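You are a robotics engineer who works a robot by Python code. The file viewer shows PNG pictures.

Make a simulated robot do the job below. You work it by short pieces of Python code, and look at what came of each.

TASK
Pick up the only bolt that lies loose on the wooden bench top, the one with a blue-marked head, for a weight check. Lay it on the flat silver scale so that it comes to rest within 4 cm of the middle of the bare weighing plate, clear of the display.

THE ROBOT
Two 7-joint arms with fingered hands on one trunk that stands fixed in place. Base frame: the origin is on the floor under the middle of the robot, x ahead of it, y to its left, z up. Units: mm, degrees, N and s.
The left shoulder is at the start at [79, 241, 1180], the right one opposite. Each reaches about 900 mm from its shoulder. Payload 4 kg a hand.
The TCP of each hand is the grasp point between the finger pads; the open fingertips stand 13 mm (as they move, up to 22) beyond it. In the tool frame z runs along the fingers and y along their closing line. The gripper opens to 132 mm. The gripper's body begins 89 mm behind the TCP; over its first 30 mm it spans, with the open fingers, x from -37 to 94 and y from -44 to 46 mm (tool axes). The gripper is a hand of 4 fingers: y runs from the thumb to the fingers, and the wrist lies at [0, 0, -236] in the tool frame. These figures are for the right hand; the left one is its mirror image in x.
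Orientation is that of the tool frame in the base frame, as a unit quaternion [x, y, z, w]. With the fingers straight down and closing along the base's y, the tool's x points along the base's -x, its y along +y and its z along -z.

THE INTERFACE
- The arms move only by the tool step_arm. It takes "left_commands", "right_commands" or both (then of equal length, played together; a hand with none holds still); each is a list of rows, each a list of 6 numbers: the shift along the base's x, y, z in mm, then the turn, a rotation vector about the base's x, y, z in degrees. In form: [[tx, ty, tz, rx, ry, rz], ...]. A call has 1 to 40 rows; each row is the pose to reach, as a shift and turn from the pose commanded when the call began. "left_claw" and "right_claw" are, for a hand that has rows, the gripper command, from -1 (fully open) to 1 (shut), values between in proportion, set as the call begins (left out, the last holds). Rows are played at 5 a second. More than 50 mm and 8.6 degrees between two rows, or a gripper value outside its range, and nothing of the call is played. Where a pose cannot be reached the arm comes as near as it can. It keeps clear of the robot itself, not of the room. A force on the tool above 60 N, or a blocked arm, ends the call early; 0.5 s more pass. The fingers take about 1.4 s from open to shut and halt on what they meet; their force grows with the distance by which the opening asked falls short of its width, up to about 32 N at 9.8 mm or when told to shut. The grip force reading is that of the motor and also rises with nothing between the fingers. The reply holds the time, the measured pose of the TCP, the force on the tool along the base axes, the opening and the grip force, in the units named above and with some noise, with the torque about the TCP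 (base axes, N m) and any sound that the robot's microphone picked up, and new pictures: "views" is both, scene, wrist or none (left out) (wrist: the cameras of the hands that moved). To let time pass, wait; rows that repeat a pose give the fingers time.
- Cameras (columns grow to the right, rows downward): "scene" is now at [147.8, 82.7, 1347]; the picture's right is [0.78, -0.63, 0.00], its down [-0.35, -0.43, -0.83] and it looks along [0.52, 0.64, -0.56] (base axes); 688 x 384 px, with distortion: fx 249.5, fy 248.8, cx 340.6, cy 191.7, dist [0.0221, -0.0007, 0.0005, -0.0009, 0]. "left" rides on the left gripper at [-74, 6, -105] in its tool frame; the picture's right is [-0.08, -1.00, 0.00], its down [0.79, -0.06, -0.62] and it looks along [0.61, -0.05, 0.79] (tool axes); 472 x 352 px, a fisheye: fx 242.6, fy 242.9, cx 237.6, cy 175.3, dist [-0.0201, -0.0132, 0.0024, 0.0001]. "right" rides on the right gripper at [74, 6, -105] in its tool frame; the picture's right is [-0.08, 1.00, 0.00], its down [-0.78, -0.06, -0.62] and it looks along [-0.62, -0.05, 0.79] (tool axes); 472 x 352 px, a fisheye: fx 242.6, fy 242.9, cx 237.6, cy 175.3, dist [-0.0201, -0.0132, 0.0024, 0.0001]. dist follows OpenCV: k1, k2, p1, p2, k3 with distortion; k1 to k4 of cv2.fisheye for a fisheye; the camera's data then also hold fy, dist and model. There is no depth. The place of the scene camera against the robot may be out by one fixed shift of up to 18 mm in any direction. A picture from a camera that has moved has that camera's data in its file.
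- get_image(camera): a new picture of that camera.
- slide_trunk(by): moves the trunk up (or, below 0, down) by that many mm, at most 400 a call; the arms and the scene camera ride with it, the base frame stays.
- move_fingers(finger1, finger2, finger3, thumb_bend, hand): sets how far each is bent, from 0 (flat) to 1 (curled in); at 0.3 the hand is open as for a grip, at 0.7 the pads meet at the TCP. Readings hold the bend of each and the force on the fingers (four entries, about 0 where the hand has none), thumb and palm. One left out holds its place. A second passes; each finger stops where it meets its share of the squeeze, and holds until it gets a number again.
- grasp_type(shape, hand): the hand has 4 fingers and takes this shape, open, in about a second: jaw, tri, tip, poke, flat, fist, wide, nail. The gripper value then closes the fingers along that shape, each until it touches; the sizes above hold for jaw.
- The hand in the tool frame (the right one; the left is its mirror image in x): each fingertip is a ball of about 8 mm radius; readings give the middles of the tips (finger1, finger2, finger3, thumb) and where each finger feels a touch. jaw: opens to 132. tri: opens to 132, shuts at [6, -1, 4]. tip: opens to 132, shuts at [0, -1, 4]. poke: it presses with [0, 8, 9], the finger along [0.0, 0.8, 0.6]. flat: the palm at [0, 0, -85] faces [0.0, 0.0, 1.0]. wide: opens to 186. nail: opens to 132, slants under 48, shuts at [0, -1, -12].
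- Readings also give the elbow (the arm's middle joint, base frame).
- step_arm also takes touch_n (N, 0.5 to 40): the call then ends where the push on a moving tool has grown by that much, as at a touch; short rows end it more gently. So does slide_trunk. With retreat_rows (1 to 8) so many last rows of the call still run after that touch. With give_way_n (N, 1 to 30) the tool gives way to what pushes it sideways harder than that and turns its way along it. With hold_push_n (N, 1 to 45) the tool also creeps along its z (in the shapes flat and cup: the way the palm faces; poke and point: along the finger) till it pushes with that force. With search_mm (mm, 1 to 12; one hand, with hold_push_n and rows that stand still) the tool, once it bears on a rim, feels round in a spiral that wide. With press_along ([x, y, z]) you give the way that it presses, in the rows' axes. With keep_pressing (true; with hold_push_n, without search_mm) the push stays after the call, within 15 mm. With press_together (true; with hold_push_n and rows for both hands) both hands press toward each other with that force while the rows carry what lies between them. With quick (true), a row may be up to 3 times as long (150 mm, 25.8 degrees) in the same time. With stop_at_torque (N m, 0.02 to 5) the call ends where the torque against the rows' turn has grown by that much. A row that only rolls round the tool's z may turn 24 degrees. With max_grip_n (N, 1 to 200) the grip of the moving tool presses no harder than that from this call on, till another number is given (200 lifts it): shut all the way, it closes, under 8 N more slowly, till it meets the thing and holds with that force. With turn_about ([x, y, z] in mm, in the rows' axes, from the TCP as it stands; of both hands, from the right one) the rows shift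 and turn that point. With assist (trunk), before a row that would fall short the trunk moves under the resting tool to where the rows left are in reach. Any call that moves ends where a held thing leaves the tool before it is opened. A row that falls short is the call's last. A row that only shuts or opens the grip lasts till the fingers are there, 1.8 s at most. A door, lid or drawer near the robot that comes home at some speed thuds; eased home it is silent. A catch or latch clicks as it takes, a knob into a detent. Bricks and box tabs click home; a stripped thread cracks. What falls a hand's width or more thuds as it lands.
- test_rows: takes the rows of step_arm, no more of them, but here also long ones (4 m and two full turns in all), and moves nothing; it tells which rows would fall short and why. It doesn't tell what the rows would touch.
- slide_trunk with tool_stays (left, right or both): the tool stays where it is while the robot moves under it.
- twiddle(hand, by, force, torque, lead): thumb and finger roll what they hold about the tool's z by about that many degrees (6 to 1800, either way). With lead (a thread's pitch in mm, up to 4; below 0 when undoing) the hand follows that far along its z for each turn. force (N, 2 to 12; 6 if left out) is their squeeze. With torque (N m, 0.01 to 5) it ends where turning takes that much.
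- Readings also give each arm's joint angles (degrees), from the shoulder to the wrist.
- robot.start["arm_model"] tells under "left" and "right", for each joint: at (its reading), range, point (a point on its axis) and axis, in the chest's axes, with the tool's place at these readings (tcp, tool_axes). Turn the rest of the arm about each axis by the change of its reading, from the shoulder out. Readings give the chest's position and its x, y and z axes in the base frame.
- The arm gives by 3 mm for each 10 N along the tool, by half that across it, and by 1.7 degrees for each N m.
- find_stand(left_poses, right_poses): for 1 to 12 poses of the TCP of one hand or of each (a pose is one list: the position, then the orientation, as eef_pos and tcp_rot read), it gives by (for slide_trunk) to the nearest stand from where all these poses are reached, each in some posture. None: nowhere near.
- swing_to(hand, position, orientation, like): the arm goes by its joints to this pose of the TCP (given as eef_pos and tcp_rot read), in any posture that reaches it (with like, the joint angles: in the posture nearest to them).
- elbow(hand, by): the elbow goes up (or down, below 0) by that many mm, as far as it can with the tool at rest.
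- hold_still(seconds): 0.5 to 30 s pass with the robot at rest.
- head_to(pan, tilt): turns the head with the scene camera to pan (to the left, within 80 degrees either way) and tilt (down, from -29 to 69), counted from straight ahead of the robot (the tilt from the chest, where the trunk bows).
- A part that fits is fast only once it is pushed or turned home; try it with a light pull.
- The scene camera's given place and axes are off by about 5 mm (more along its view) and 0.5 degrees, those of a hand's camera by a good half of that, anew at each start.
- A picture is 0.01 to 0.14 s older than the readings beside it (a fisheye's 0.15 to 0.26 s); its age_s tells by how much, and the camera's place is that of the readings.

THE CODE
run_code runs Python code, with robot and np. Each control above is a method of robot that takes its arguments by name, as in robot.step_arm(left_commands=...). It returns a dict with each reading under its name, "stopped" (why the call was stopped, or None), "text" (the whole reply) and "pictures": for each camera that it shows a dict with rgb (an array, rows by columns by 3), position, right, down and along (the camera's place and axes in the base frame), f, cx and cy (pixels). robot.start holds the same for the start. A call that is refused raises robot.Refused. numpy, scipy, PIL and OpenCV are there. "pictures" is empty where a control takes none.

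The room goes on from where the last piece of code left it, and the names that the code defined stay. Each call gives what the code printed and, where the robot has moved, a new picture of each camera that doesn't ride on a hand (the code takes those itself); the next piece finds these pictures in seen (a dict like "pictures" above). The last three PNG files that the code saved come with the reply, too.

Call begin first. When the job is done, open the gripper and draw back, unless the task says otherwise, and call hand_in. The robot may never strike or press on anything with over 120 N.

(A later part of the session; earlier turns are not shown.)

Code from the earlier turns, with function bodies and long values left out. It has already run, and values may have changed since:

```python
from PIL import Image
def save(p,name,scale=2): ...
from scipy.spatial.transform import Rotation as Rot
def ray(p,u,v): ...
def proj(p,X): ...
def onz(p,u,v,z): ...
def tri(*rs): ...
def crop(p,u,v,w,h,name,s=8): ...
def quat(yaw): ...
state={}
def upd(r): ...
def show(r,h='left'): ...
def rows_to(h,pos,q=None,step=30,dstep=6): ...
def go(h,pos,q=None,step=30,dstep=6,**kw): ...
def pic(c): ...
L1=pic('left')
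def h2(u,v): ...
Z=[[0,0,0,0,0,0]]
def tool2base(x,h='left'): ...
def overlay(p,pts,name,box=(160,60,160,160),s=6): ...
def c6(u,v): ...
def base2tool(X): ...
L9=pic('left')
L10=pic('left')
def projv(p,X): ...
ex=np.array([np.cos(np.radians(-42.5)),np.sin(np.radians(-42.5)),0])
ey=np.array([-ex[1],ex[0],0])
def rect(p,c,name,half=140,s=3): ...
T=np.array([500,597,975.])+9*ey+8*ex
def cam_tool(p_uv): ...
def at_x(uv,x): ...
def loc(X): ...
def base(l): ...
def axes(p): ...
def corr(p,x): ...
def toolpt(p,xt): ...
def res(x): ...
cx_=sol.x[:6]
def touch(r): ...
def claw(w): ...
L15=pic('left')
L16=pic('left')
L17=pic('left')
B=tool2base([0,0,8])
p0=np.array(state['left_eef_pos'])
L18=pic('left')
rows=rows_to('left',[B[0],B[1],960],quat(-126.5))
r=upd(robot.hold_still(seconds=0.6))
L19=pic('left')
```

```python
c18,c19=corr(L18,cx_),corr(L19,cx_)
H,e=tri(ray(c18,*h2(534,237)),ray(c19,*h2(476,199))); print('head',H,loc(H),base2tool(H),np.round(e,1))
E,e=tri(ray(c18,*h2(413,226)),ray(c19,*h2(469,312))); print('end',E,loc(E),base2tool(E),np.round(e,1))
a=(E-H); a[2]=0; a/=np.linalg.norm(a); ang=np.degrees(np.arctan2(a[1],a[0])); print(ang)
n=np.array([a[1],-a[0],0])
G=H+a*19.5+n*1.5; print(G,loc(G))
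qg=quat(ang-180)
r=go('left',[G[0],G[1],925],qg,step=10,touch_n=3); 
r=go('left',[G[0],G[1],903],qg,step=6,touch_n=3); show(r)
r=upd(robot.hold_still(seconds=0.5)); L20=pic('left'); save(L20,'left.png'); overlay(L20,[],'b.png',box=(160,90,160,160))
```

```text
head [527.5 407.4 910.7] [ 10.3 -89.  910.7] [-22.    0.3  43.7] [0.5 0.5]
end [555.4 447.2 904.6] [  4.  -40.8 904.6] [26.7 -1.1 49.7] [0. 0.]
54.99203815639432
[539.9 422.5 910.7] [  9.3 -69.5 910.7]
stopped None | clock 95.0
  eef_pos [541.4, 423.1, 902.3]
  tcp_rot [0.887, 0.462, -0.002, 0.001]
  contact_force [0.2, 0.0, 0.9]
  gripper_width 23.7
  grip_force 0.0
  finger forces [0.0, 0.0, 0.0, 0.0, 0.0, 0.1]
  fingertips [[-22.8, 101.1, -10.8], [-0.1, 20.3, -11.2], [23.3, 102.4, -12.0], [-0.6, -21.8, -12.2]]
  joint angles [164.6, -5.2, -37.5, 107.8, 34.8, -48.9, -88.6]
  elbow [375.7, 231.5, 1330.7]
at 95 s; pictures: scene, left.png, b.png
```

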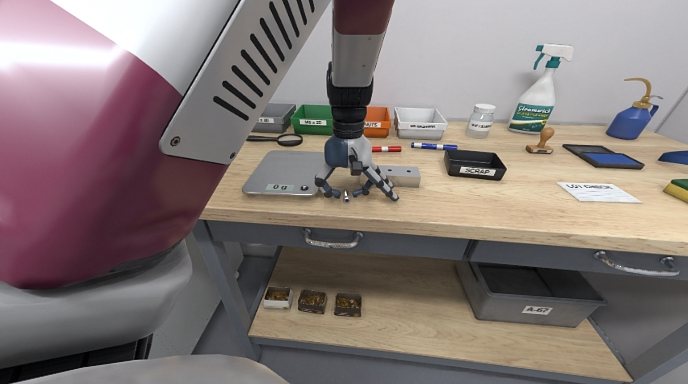

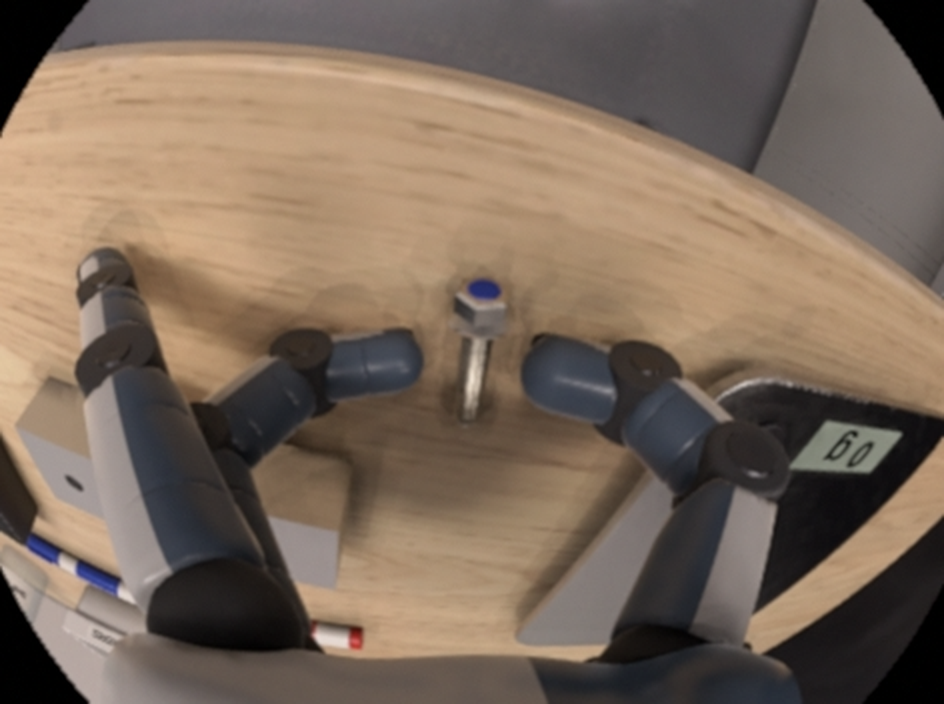

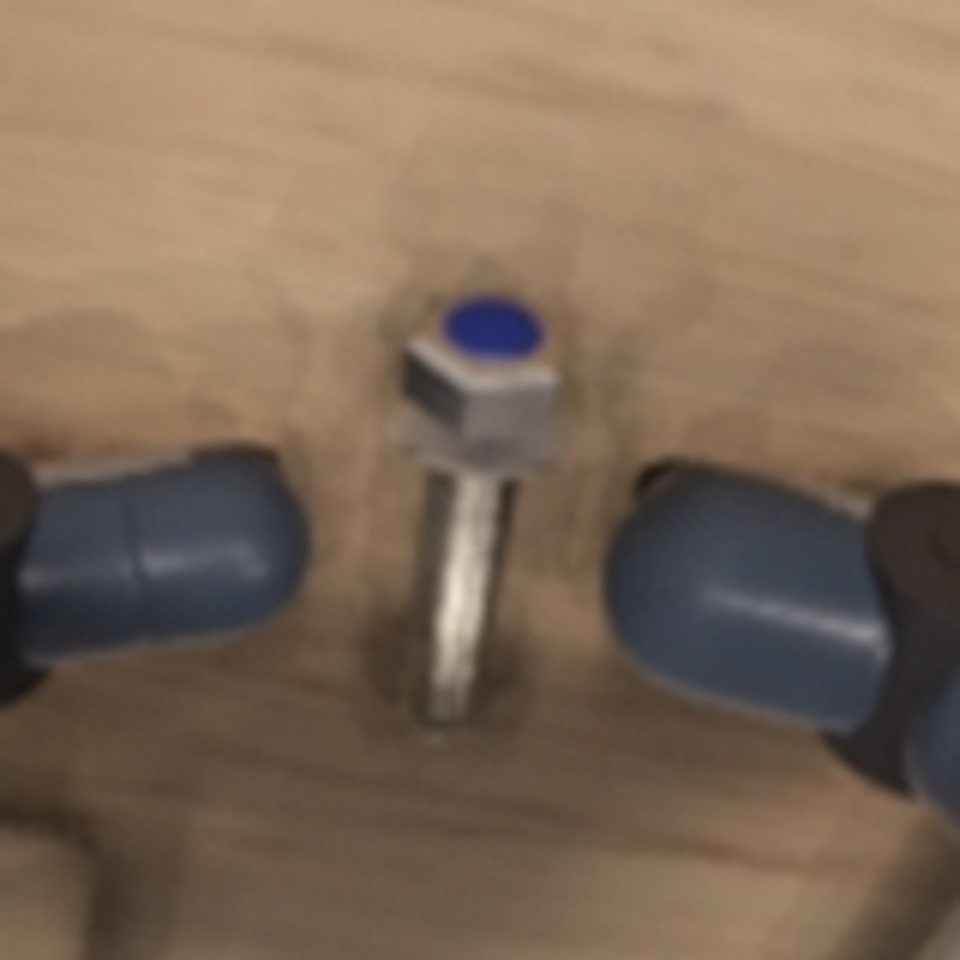

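```python
r=upd(robot.step_arm(left_commands=[[0,0,-z,0,0,0] for z in (1,2,3,4)],touch_n=3))
r=upd(robot.step_arm(left_commands=Z*10,hold_push_n=6)); show(r); print(r.get('left_mean force'),touch(r))
L21=pic('left'); overlay(L21,[],'a.png',box=(160,90,160,160))
r=upd(robot.step_arm(left_commands=Z*12,left_claw=1,max_grip_n=5,hold_push_n=7)); show(r); print(r.get('left_mean force'),touch(r))
L22=pic('left'); overlay(L22,[],'b.png',box=(160,90,160,160))
```

```text
stopped None | clock 98.8
  eef_pos [539.4, 423.2, 896.9]
  tcp_rot [0.887, 0.462, 0.001, -0.001]
  contact_force [0.6, -0.1, 5.6]
  gripper_width 24.2
  grip_force 0.1
  finger forces [0.0, 3.6, 0.1, 0.1, 2.1, 0.0]
  fingertips [[-22.8, 101.1, -10.8], [-0.1, 20.3, -11.2], [23.3, 102.4, -12.0], [0.8, -21.5, -13.1]]
  joint angles [164.0, -4.8, -37.1, 107.8, 35.0, -47.9, -88.7]
  elbow [376.4, 233.9, 1328.5]
[-0.31, -0.07, 5.03] ['left_touch: [-, [0.4, 15.8, -2.6], -, [0.4, -22.5, -3.3]]']
stopped None | clock 101.4
  eef_pos [541.1, 422.8, 897.0]
  tcp_rot [0.886, 0.463, 0.004, 0.009]
  contact_force [2.1, -0.9, 6.0]
  gripper_width 4.2
  grip_force 4.8
  finger forces [2.8, 3.6, 3.4, 0.0, 4.6, 0.0]
  fingertips [[-22.9, 97.4, -8.9], [-0.2, 8.4, -10.4], [22.8, 96.9, -7.8], [0.1, -12.8, -12.9]]
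  joint angles [164.5, -4.1, -36.8, 108.2, 35.5, -47.2, -89.3]
  elbow [378.1, 235.0, 1329.4]
[0.49, -0.59, 6.51] ['left_touch: [[-22.4, 97.3, -1.3], [-0.2, 2.3, -11.0], [23.8, 96.7, -1.0], [-0.6, -7.8, -9.0]]']
at 101 s; pictures: scene, a.png, b.png
```

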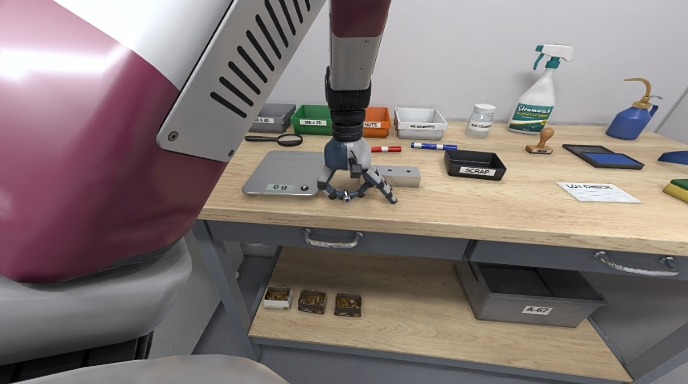

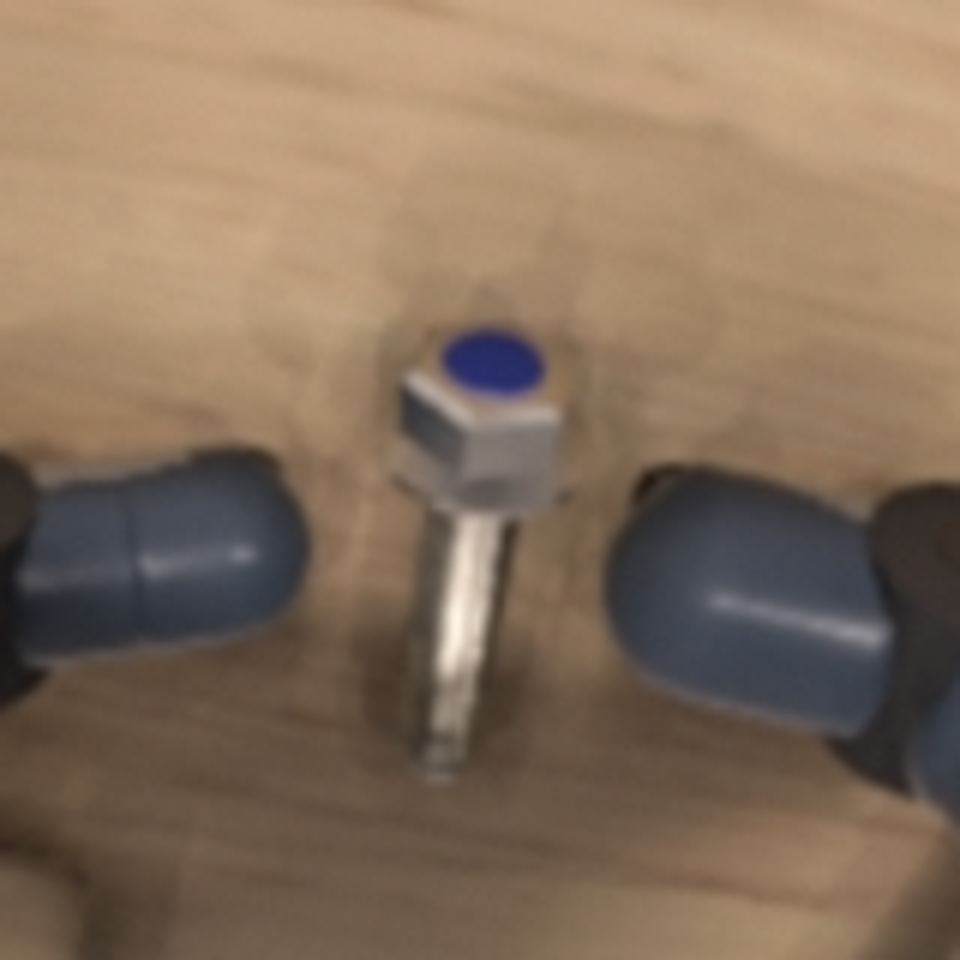

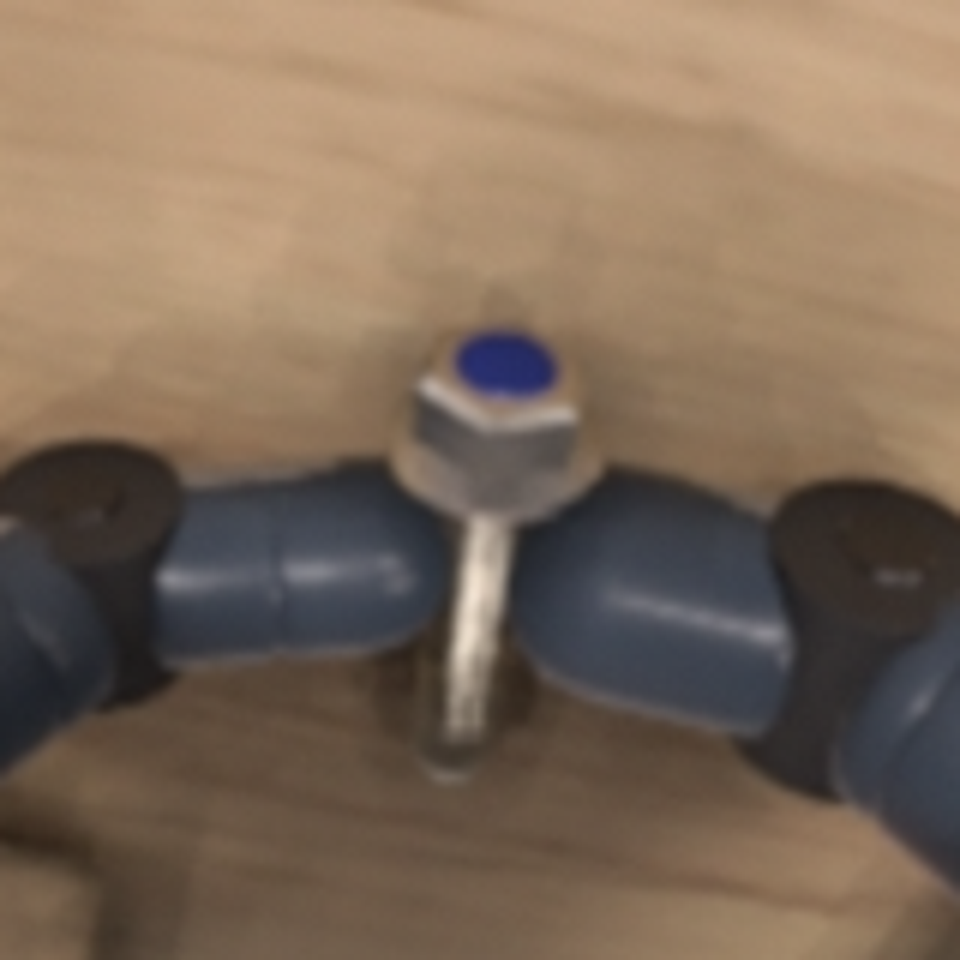

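```python
def bluepos(p):
    a=p['rgb'][100:200,200:280].astype(float); m=np.clip(a[...,2]-(a[...,0]+a[...,1])/2-35,0,None)
    if m.sum()<50: return None
    v,u=np.mgrid[100:200,200:280]; return [round((m*u).sum()/m.sum(),2),round((m*v).sum()/m.sum(),2)]
print(bluepos(L9),bluepos(L10),bluepos(L22))
r=upd(robot.step_arm(left_commands=[[0,0,z,0,0,0] for z in (3,6,9,12,12)])); print(r['stopped'],r['left_eef_pos'],r['left_gripper_width'],r['left_finger forces'],touch(r))
ims=[]
for i in range(4):
    p=pic('left'); ims.append(p['rgb'][130:230,190:290]); print(bluepos(p))
    if i<3:
        r=upd(robot.hold_still(seconds=3.3)); print(r['stopped'],r['left_gripper_width'],r['left_finger forces'],touch(r))
Image.fromarray(np.hstack(ims)).resize((400*4,100*4),Image.BICUBIC).save('b.png')
```

```text
[np.float64(245.23), np.float64(144.87)] [np.float64(245.31), np.float64(144.78)] [np.float64(243.56), np.float64(150.73)]
None [539.8, 422.2, 906.1] 4.2 [1.9, 3.5, 0.2, 0.0, 3.6, 0.0] ['left_touch: [[-22.9, 84.9, 6.0], [0.0, 2.2, -11.4], -, [0.4, -6.5, -11.2]]']
[np.float64(243.58), np.float64(150.54)]
None 4.2 [1.6, 3.5, 1.1, 0.1, 3.6, 0.0] ['left_touch: [[-23.3, 84.8, 7.0], [-0.1, 2.3, -10.3], [22.1, 86.3, 6.5], [0.7, -5.7, -12.0]]']
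[np.float64(243.58), np.float64(150.55)]
None 4.2 [1.6, 3.7, 1.2, 0.1, 3.6, 0.0] ['left_touch: [[-22.5, 84.7, 7.0], [-0.2, 1.8, -11.5], [22.6, 86.2, 7.3], [-0.3, -5.4, -10.5]]']
[np.float64(243.57), np.float64(150.54)]
None 4.2 [1.6, 3.7, 1.1, 0.1, 3.6, 0.0] ['left_touch: [[-23.1, 84.6, 7.2], [0.3, 2.2, -10.6], [23.0, 85.5, 6.8], [0.5, -5.8, -11.3]]']
[np.float64(243.59), np.float64(150.52)]
at 113 s; pictures: scene, b.png
```

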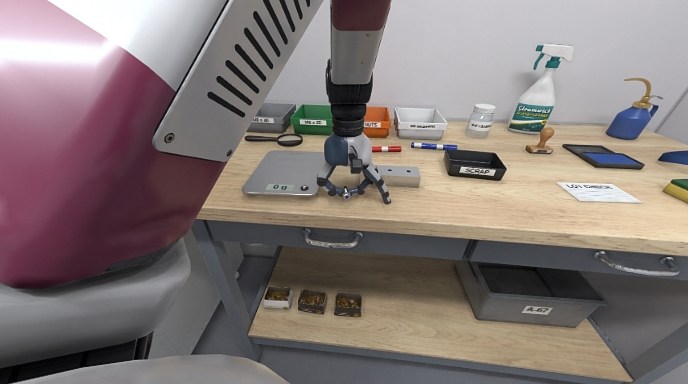

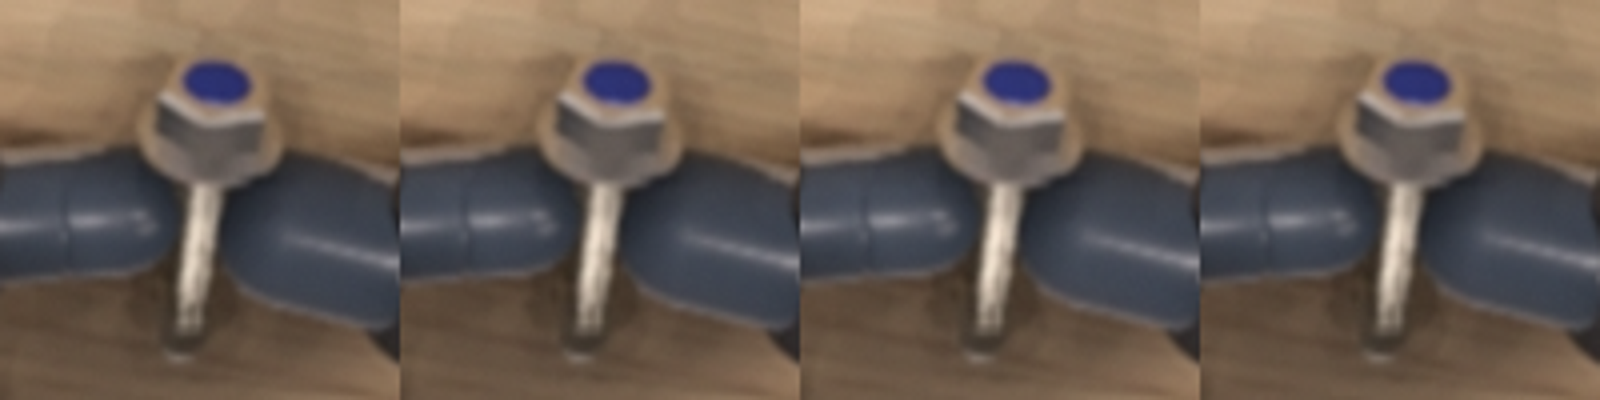

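```python
r=upd(robot.step_arm(left_commands=[[0,0,z,0,0,0] for z in (5,10,15,20,25,30,35,39,39,39)])); show(r); print(touch(r))
p=pic('left'); print(bluepos(p)); save(p,'left.png')
print(loc(r['left_eef_pos']),loc(T))
```

```text
stopped None | clock 114.9
  eef_pos [540.8, 422.7, 944.0]
  tcp_rot [0.886, 0.463, -0.002, 0.001]
  contact_force [-1.0, -0.5, -0.3]
  gripper_width 4.2
  grip_force 4.8
  finger forces [0.0, 3.6, 0.1, 0.1, 3.6, 0.0]
  fingertips [[-23.7, 81.7, 0.9], [-0.2, 8.4, -10.4], [22.5, 84.1, 1.3], [0.1, -12.8, -12.9]]
  joint angles [168.3, -6.6, -39.1, 105.7, 31.6, -54.6, -86.2]
  elbow [358.7, 222.4, 1341.4]
['left_touch: [-, [-0.2, 1.8, -11.1], -, [0.4, -5.8, -11.6]]']
[np.float64(243.77), np.float64(150.49)]
[  9.8 -68.7 944. ] [-130.    41.2  975. ]
at 115 s; pictures: scene, left.png
```

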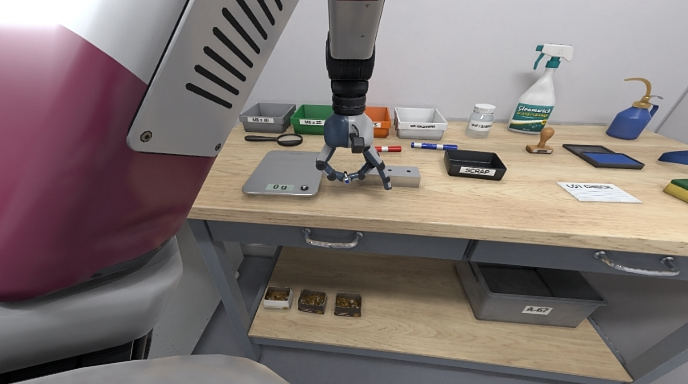

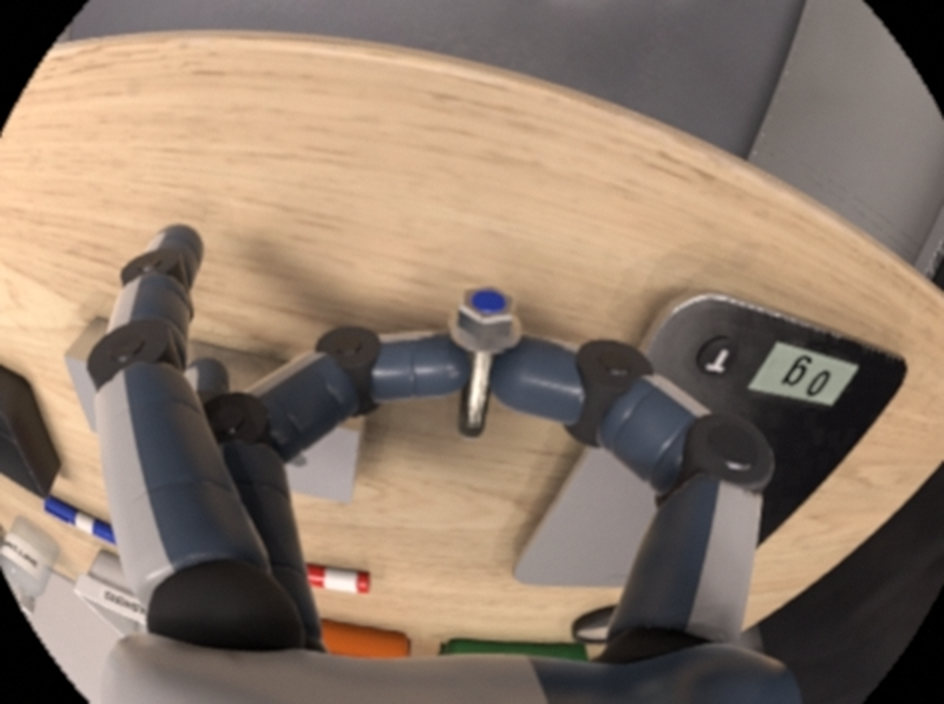

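```python
C0=np.array([498,593.6,921.])
Cb=C0+14.5*ey   # middle of the bare plate
rect(corr(L1,cx_),Cb,'a.png')
qp=(Rot.from_rotvec(-9*ey,degrees=True)*Rot.from_quat(quat(-132.5))).as_quat()
Tp=Cb-5.5*ey+1.5*ex; print(Tp,loc(Tp))
r=go('left',np.r_[state['left_eef_pos'][:2],947],qp,step=10,dstep=1.5); print(r['stopped'],r['left_gripper_width'],bluepos(pic('left')))
if not r['stopped']:
    mid=base([-70,0,945])
    r=go('left',mid,qp,step=8); print(r['stopped'],r['left_gripper_width'],r['left_contact_force'],bluepos(pic('left')))
if not r['stopped']:
    r=go('left',[Tp[0],Tp[1],935],qp,step=8); show(r)
r=upd(robot.hold_still(seconds=0.5)); L23=pic('left'); print(bluepos(L23)); save(L23,'left.png'); rect(corr(L23,cx_),Cb,'b.png')
```

```text
[505.2 599.2 921. ] [-135.7   37.4  921. ]
None 4.0 [np.float64(243.93), np.float64(150.43)]
None 4.0 [0.4, -0.9, -1.1] [np.float64(244.14), np.float64(150.36)]
stopped None | clock 122.7
  eef_pos [507.1, 597.9, 935.2]
  tcp_rot [0.913, 0.4, 0.031, 0.072]
  contact_force [0.9, 0.8, -0.3]
  gripper_width 4.0
  grip_force 5.1
  finger forces [0.1, 3.7, 0.0, 0.0, 3.8, 0.1]
  fingertips [[-23.7, 81.7, 0.9], [-0.2, 8.4, -10.4], [22.6, 82.2, 1.3], [0.1, -12.8, -12.9]]
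  joint angles [155.4, 12.6, -62.4, 88.4, 48.4, -68.1, -123.4]
  elbow [394.5, 341.3, 1289.2]
[np.float64(243.81), np.float64(150.4)]
at 123 s; pictures: scene, a.png, left.png, b.png
```

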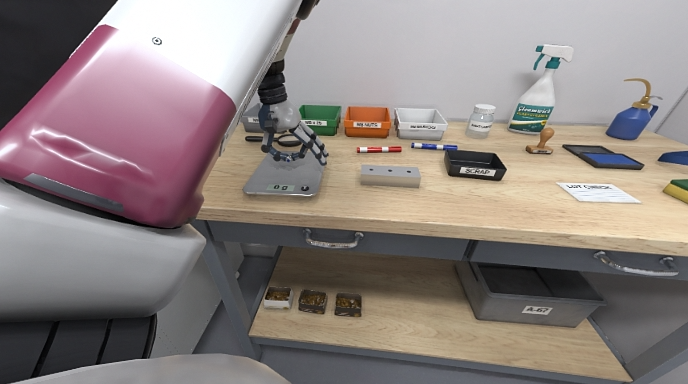

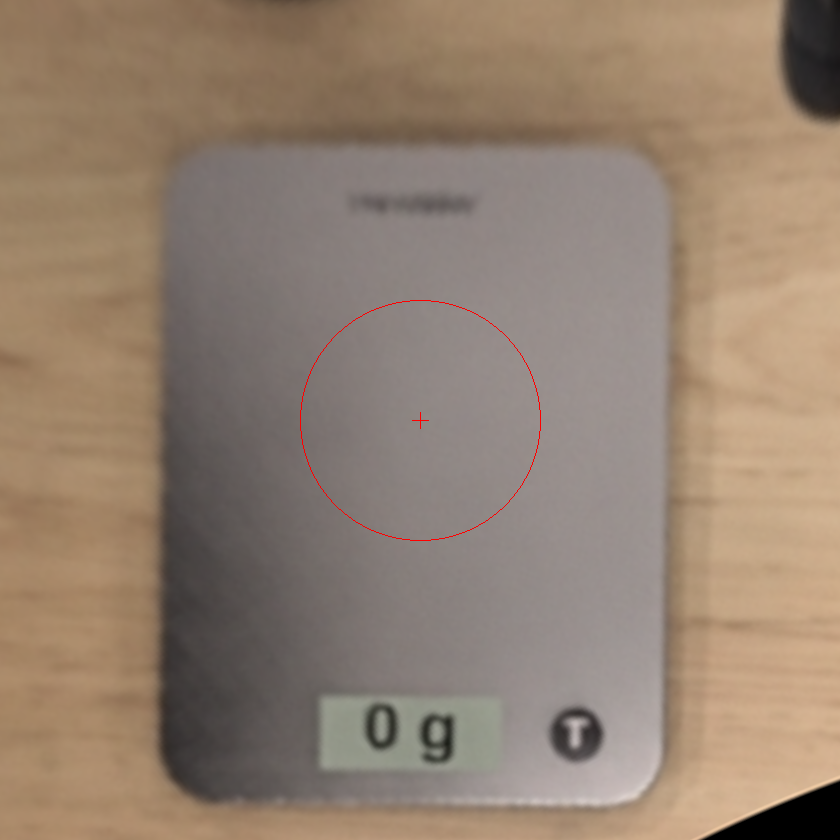

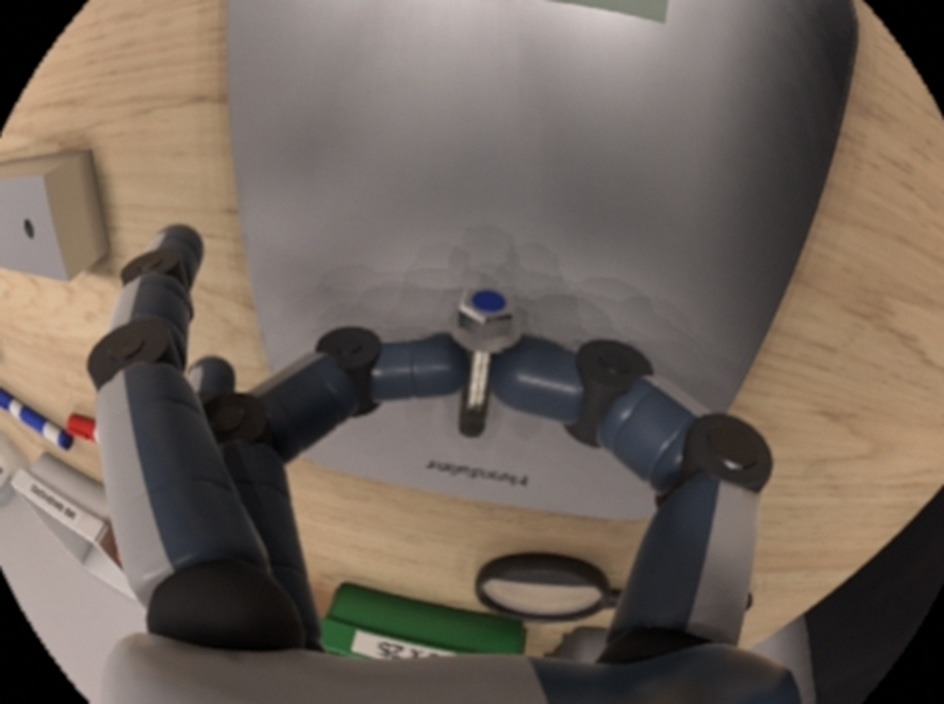

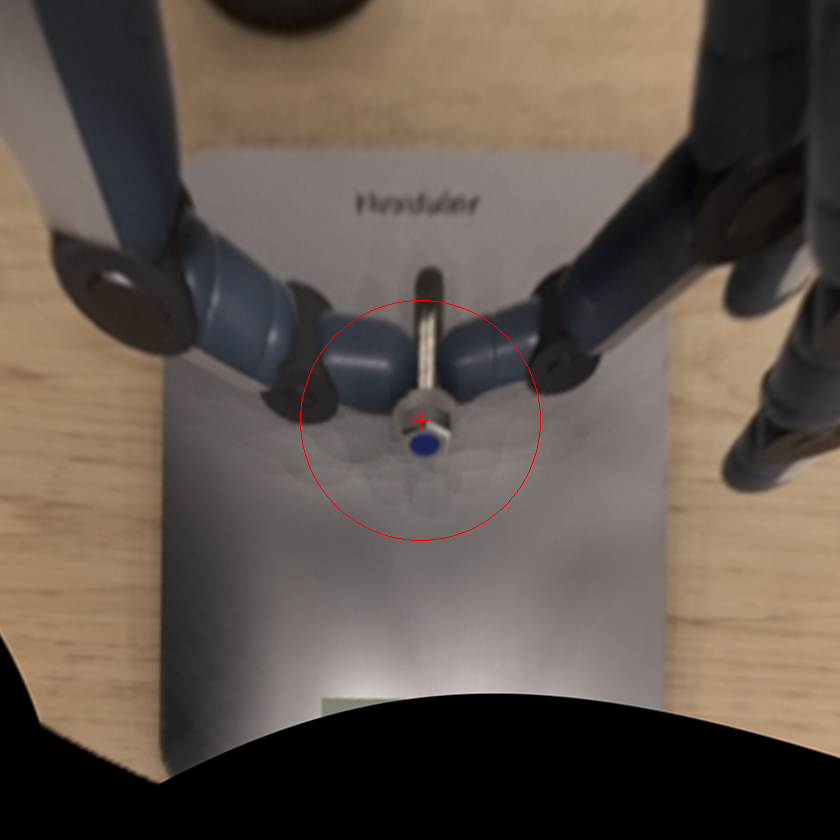

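```python
d=-1.5*ex
r=upd(robot.step_arm(left_commands=[[d[0],d[1],-z,0,0,0] for z in (3,6,8,10,11,12,13,14,15,16,17,18,19,20)],touch_n=2)); show(r); print(touch(r))
r=upd(robot.hold_still(seconds=0.6)); print(r['left_mean force'],r['left_eef_pos'])
L24=pic('left'); print(bluepos(L24)); overlay(L24,[],'b.png',box=(160,90,160,160))
S3=pic('scene'); crop(S3,235,130,110,75,'a.png',8)
```

```text
stopped stopped in row 13 (left hand): the force on the tool changed by as much as was asked; the commanded pose now lies on the row's line, as far along as the tool got | clock 126.3
  eef_pos [504.4, 599.9, 917.9]
  tcp_rot [0.913, 0.4, 0.031, 0.072]
  contact_force [0.1, -0.4, -0.9]
  gripper_width 4.0
  grip_force 5.5
  finger forces [0.0, 3.8, 0.0, 0.0, 3.6, 0.0]
  fingertips [[-23.7, 81.7, 0.9], [-0.2, 8.4, -10.4], [22.6, 82.2, 1.3], [0.1, -12.8, -12.9]]
  joint angles [152.5, 13.0, -62.1, 88.8, 51.0, -66.9, -125.2]
  elbow [400.6, 344.2, 1279.9]
['left_touch: [-, [-0.1, 1.7, -11.0], -, [0.2, -6.7, -10.7]]']
[0.09, 0.04, 0.0] [504.7, 599.9, 917.7]
[np.float64(243.52), np.float64(150.49)]
at 127 s; pictures: scene, b.png, a.png
```

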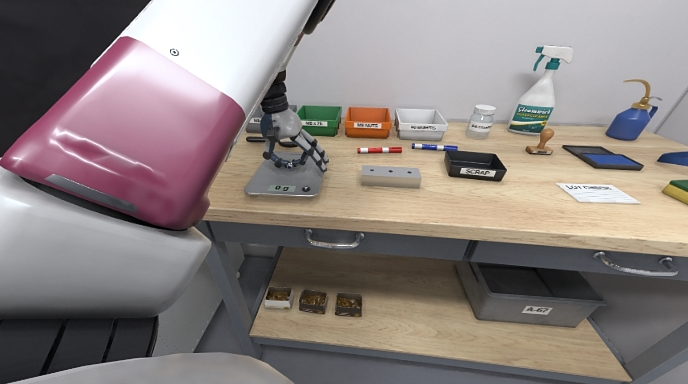

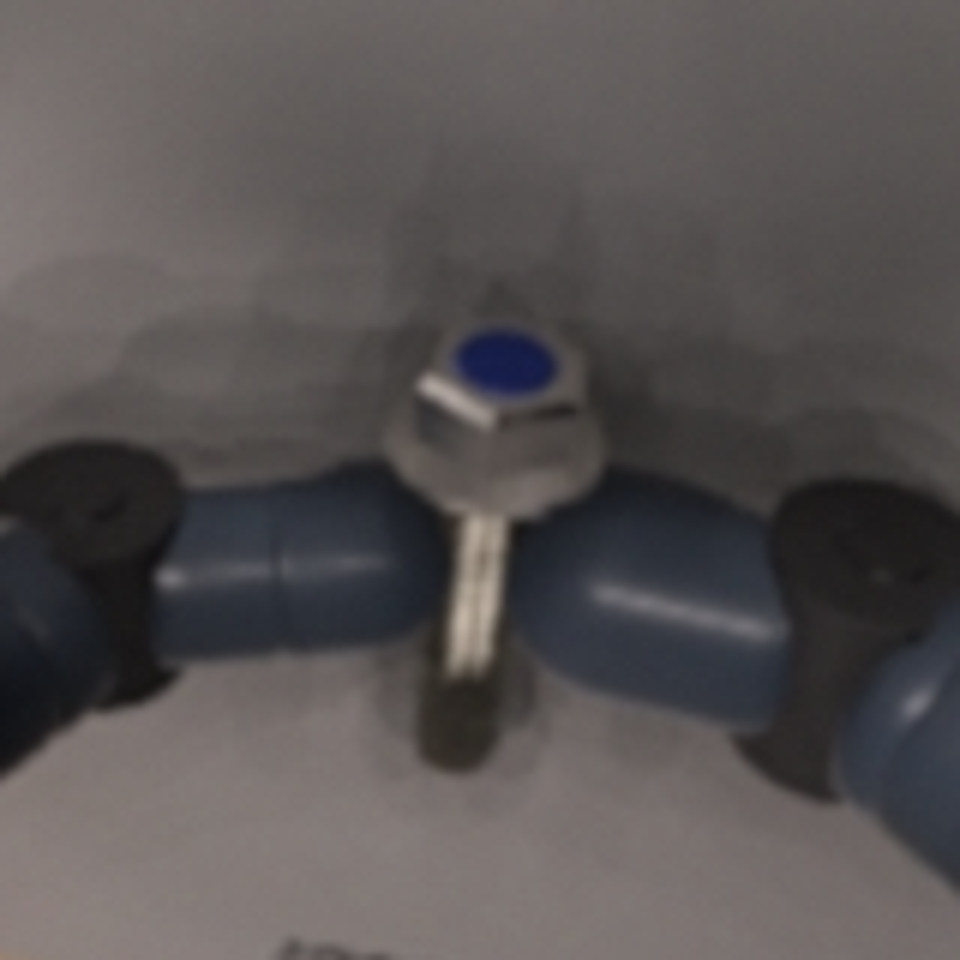

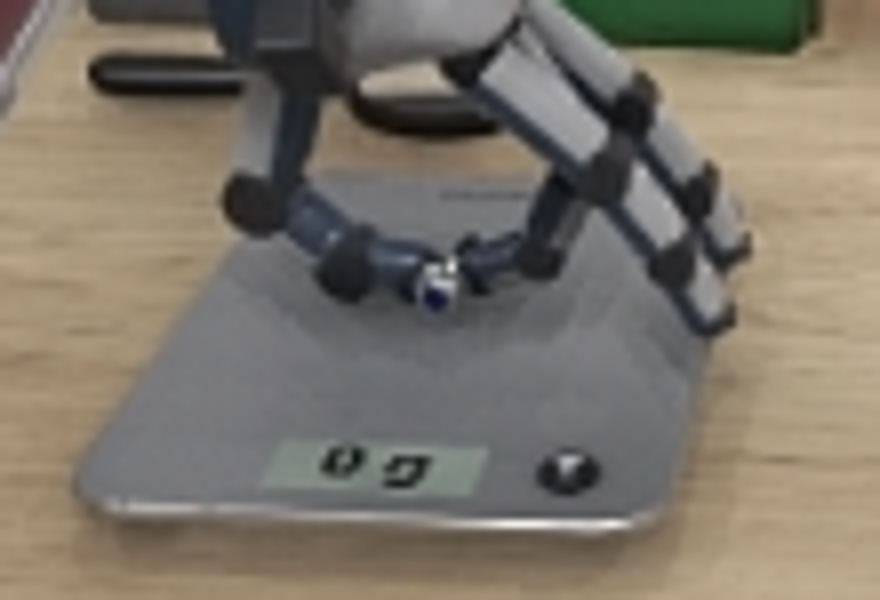

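```python
for i in range(8):
    r=upd(robot.step_arm(left_commands=[[0,0,-0.7,0,0,0]]*5))
    print(r['left_eef_pos'],r.get('left_mean force'),r['left_finger forces'],touch(r))
    if r['stopped'] or r['left_mean force'][2]>0.5: break
L24=pic('left'); print(bluepos(L24)); overlay(L24,[],'b.png',box=(160,90,160,160))
S3=pic('scene'); crop(S3,235,130,110,75,'a.png',8)
```

```text
[505.2, 600.2, 916.1] [0.06, 0.3, 0.54] [0.0, 3.8, 0.0, 0.1, 4.5, 0.0] ['left_touch: [-, [-0.3, 1.8, -10.7], -, [0.0, -7.0, -10.0]]']
[np.float64(243.55), np.float64(150.44)]
at 128 s; pictures: scene, b.png, a.png
```

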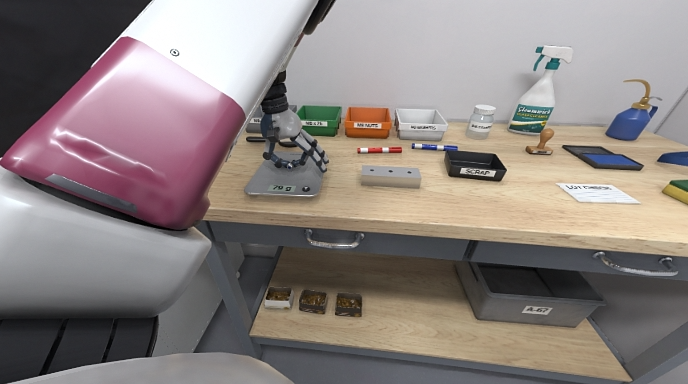

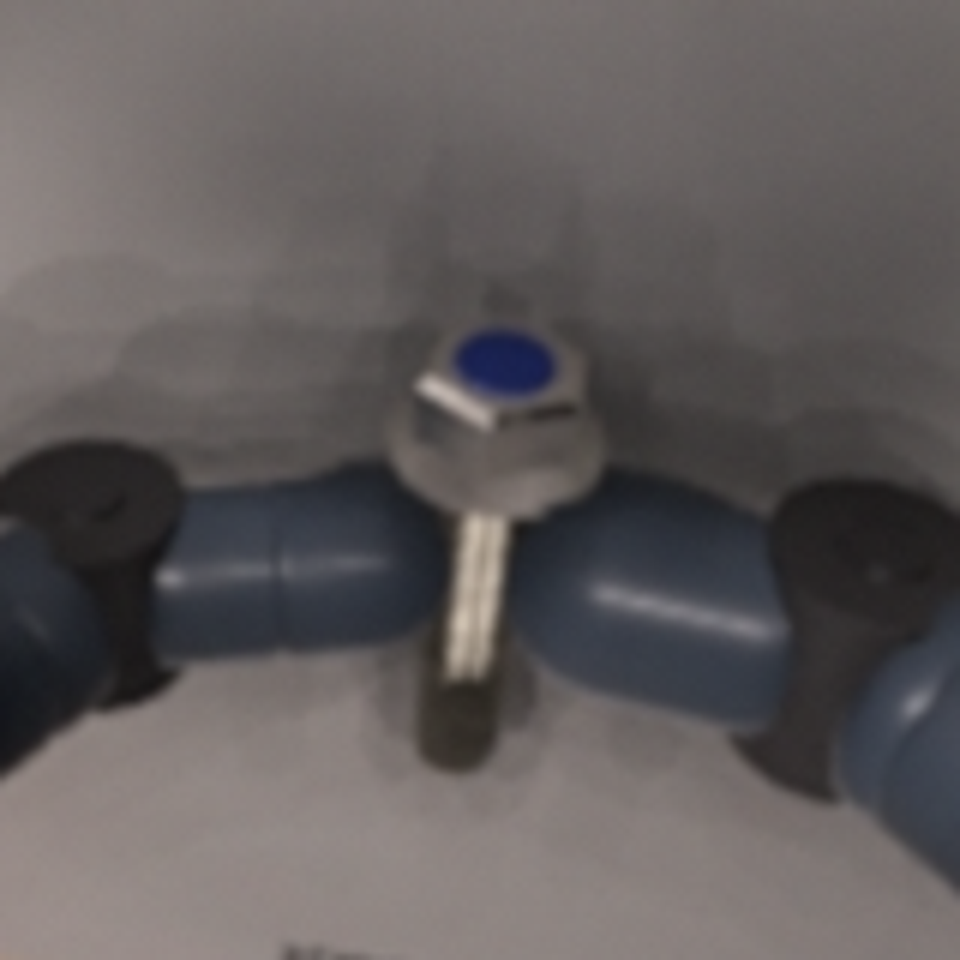

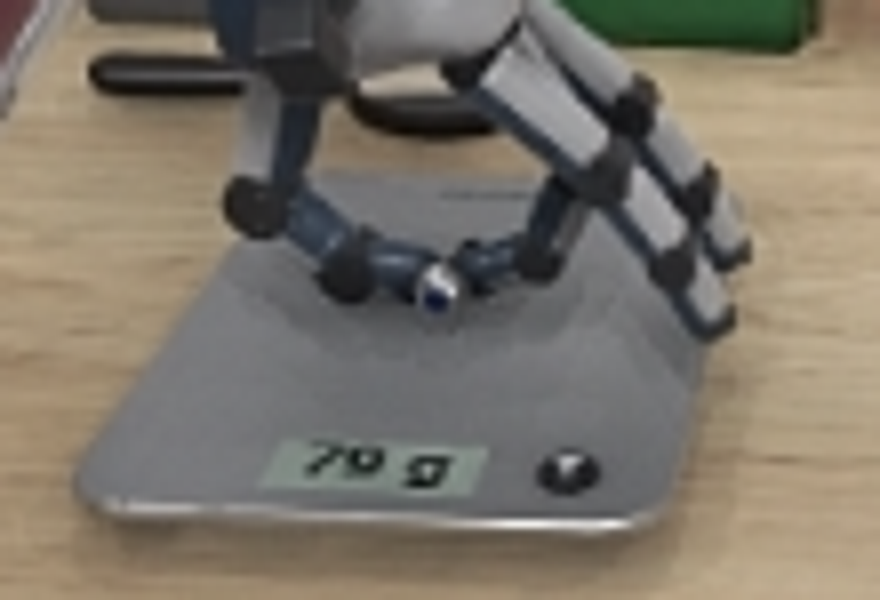

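```python
r=upd(robot.step_arm(left_commands=Z*6,left_claw=claw(12))); print(r['stopped'],r['left_gripper_width'],r.get('left_mean force'),r['left_finger forces'],touch(r))
p=pic('left'); overlay(p,[],'a.png',box=(160,90,160,160))
r=upd(robot.step_arm(left_commands=[[0,0,2,0,0,0]]*6,left_claw=claw(28))); print(r['stopped'],r['left_gripper_width'],r.get('left_mean force'),r['left_finger forces'],touch(r))
r=upd(robot.hold_still(seconds=1.0))
p=pic('left'); overlay(p,[],'b.png',box=(160,90,160,160))
```

```text
None 10.5 [0.2, -0.04, 1.05] [0.0, 0.1, 0.1, 0.1, 1.6, 0.0] ['left_touch: [-, -, -, [0.3, -18.5, -3.8]]']
None 30.3 [-0.24, 0.23, 2.91] [0.0, 0.1, 0.0, 0.0, 3.6, 0.0] ['left_touch: [-, -, -, [0.1, -27.8, -2.9]]']
at 133 s; pictures: scene, a.png, b.png
```

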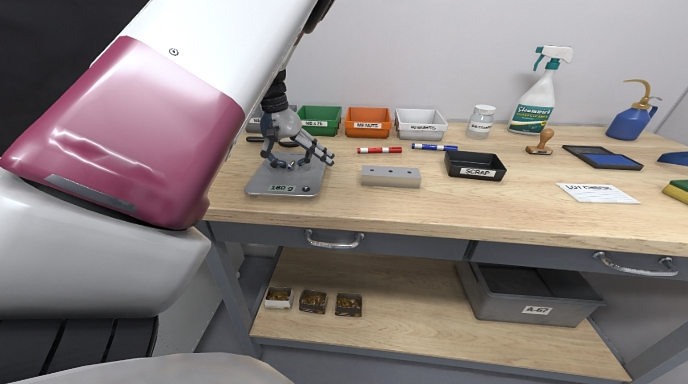

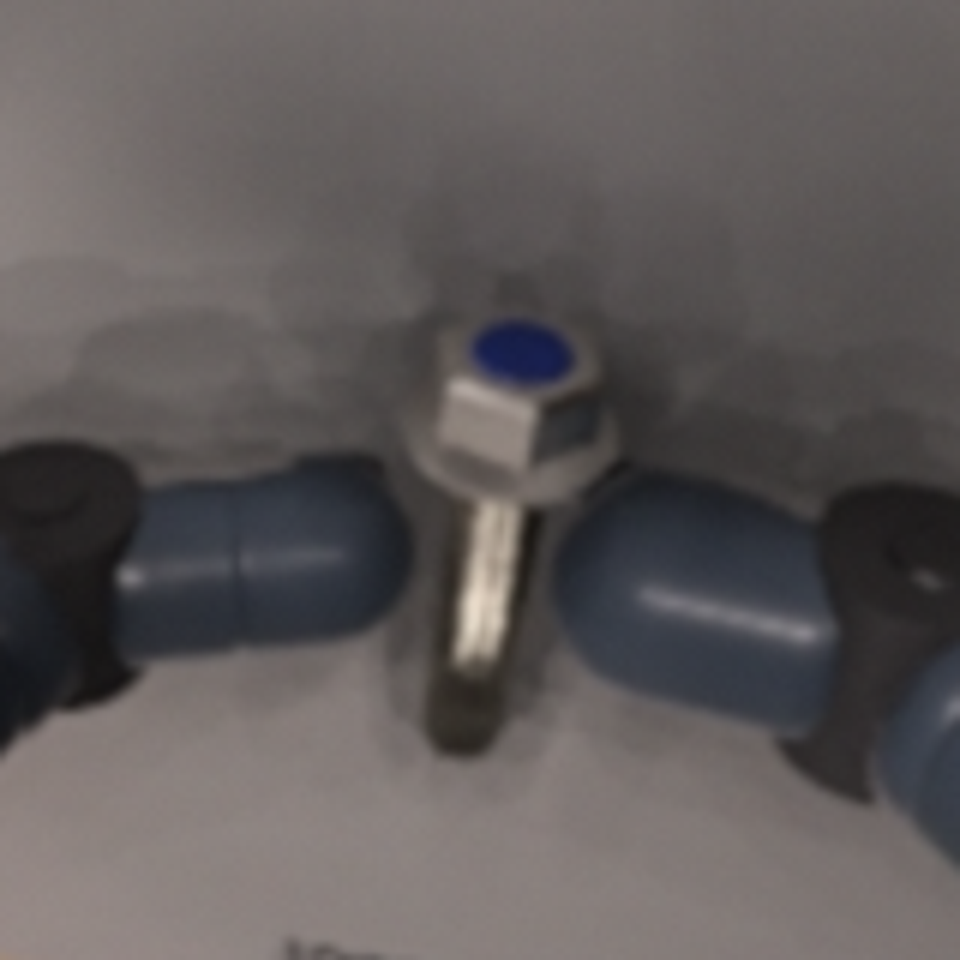

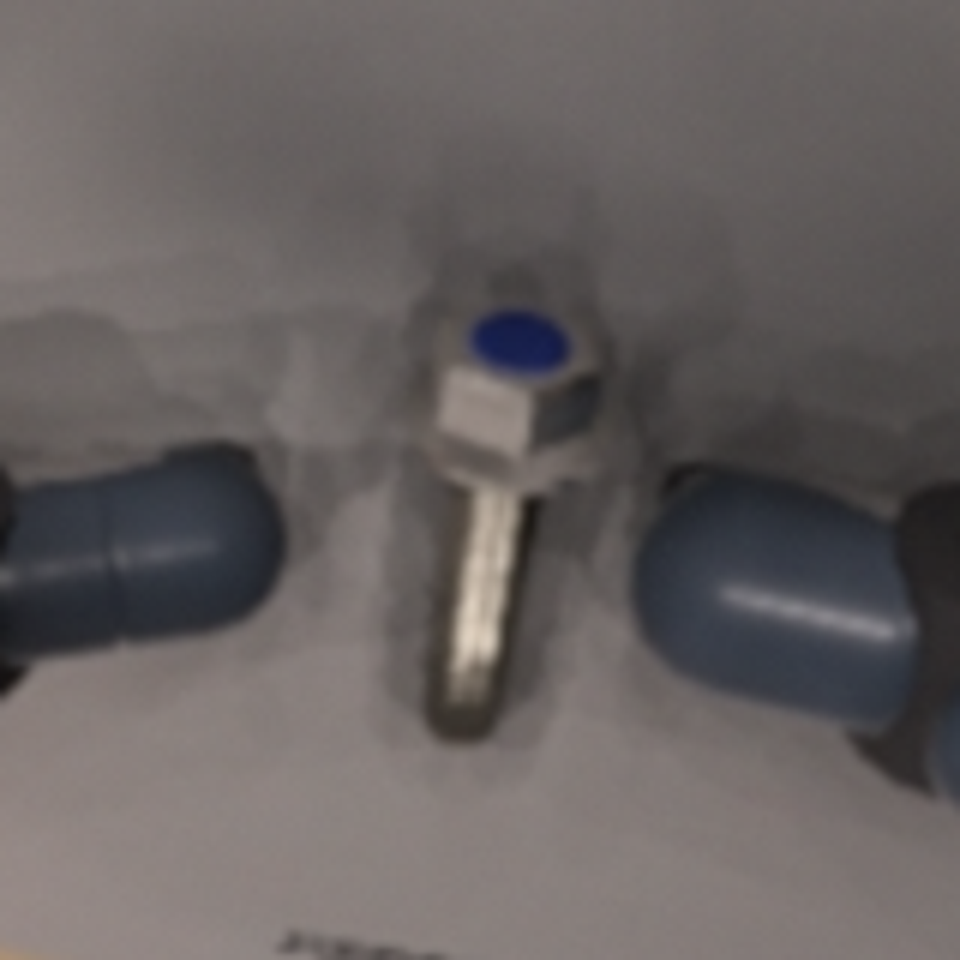

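```python
r=upd(robot.step_arm(left_commands=[[0,0,z,0,0,0] for z in (5,12,20,30,45,60,80,100)]))
r=upd(robot.grasp_type(shape='jaw',hand='left'))
r=go('left',[480,545,1060],quat(-120),step=20,left_claw=-1); show(r)
r=upd(robot.hold_still(seconds=2)); L25=pic('left'); save(L25,'left.png')
r=go('left',[420,440,1090],quat(-120),step=20); 
r=upd(robot.hold_still(seconds=5)); L26=pic('left'); 
rect(corr(L25,cx_),Cb,'a.png'); 
S4=pic('scene'); crop(S4,235,130,110,75,'b.png',8)
```

```text
stopped None | clock 137.1
  eef_pos [481.3, 543.9, 1061.4]
  tcp_rot [0.866, 0.5, 0.002, 0.001]
  contact_force [0.5, 0.1, -0.3]
  gripper_width 131.2
  grip_force 0.1
  finger forces [0.0, 0.0, 0.0, 0.0, 0.0, 0.0]
  fingertips [[-23.2, 75.3, 5.9], [0.0, 73.6, 5.2], [22.6, 73.9, 5.2], [-0.4, -75.9, 2.9]]
  joint angles [156.3, -5.3, -76.7, 91.5, 45.4, -83.1, -107.8]
  elbow [394.6, 241.8, 1312.6]
at 146 s; pictures: scene, left.png, a.png, b.png
```

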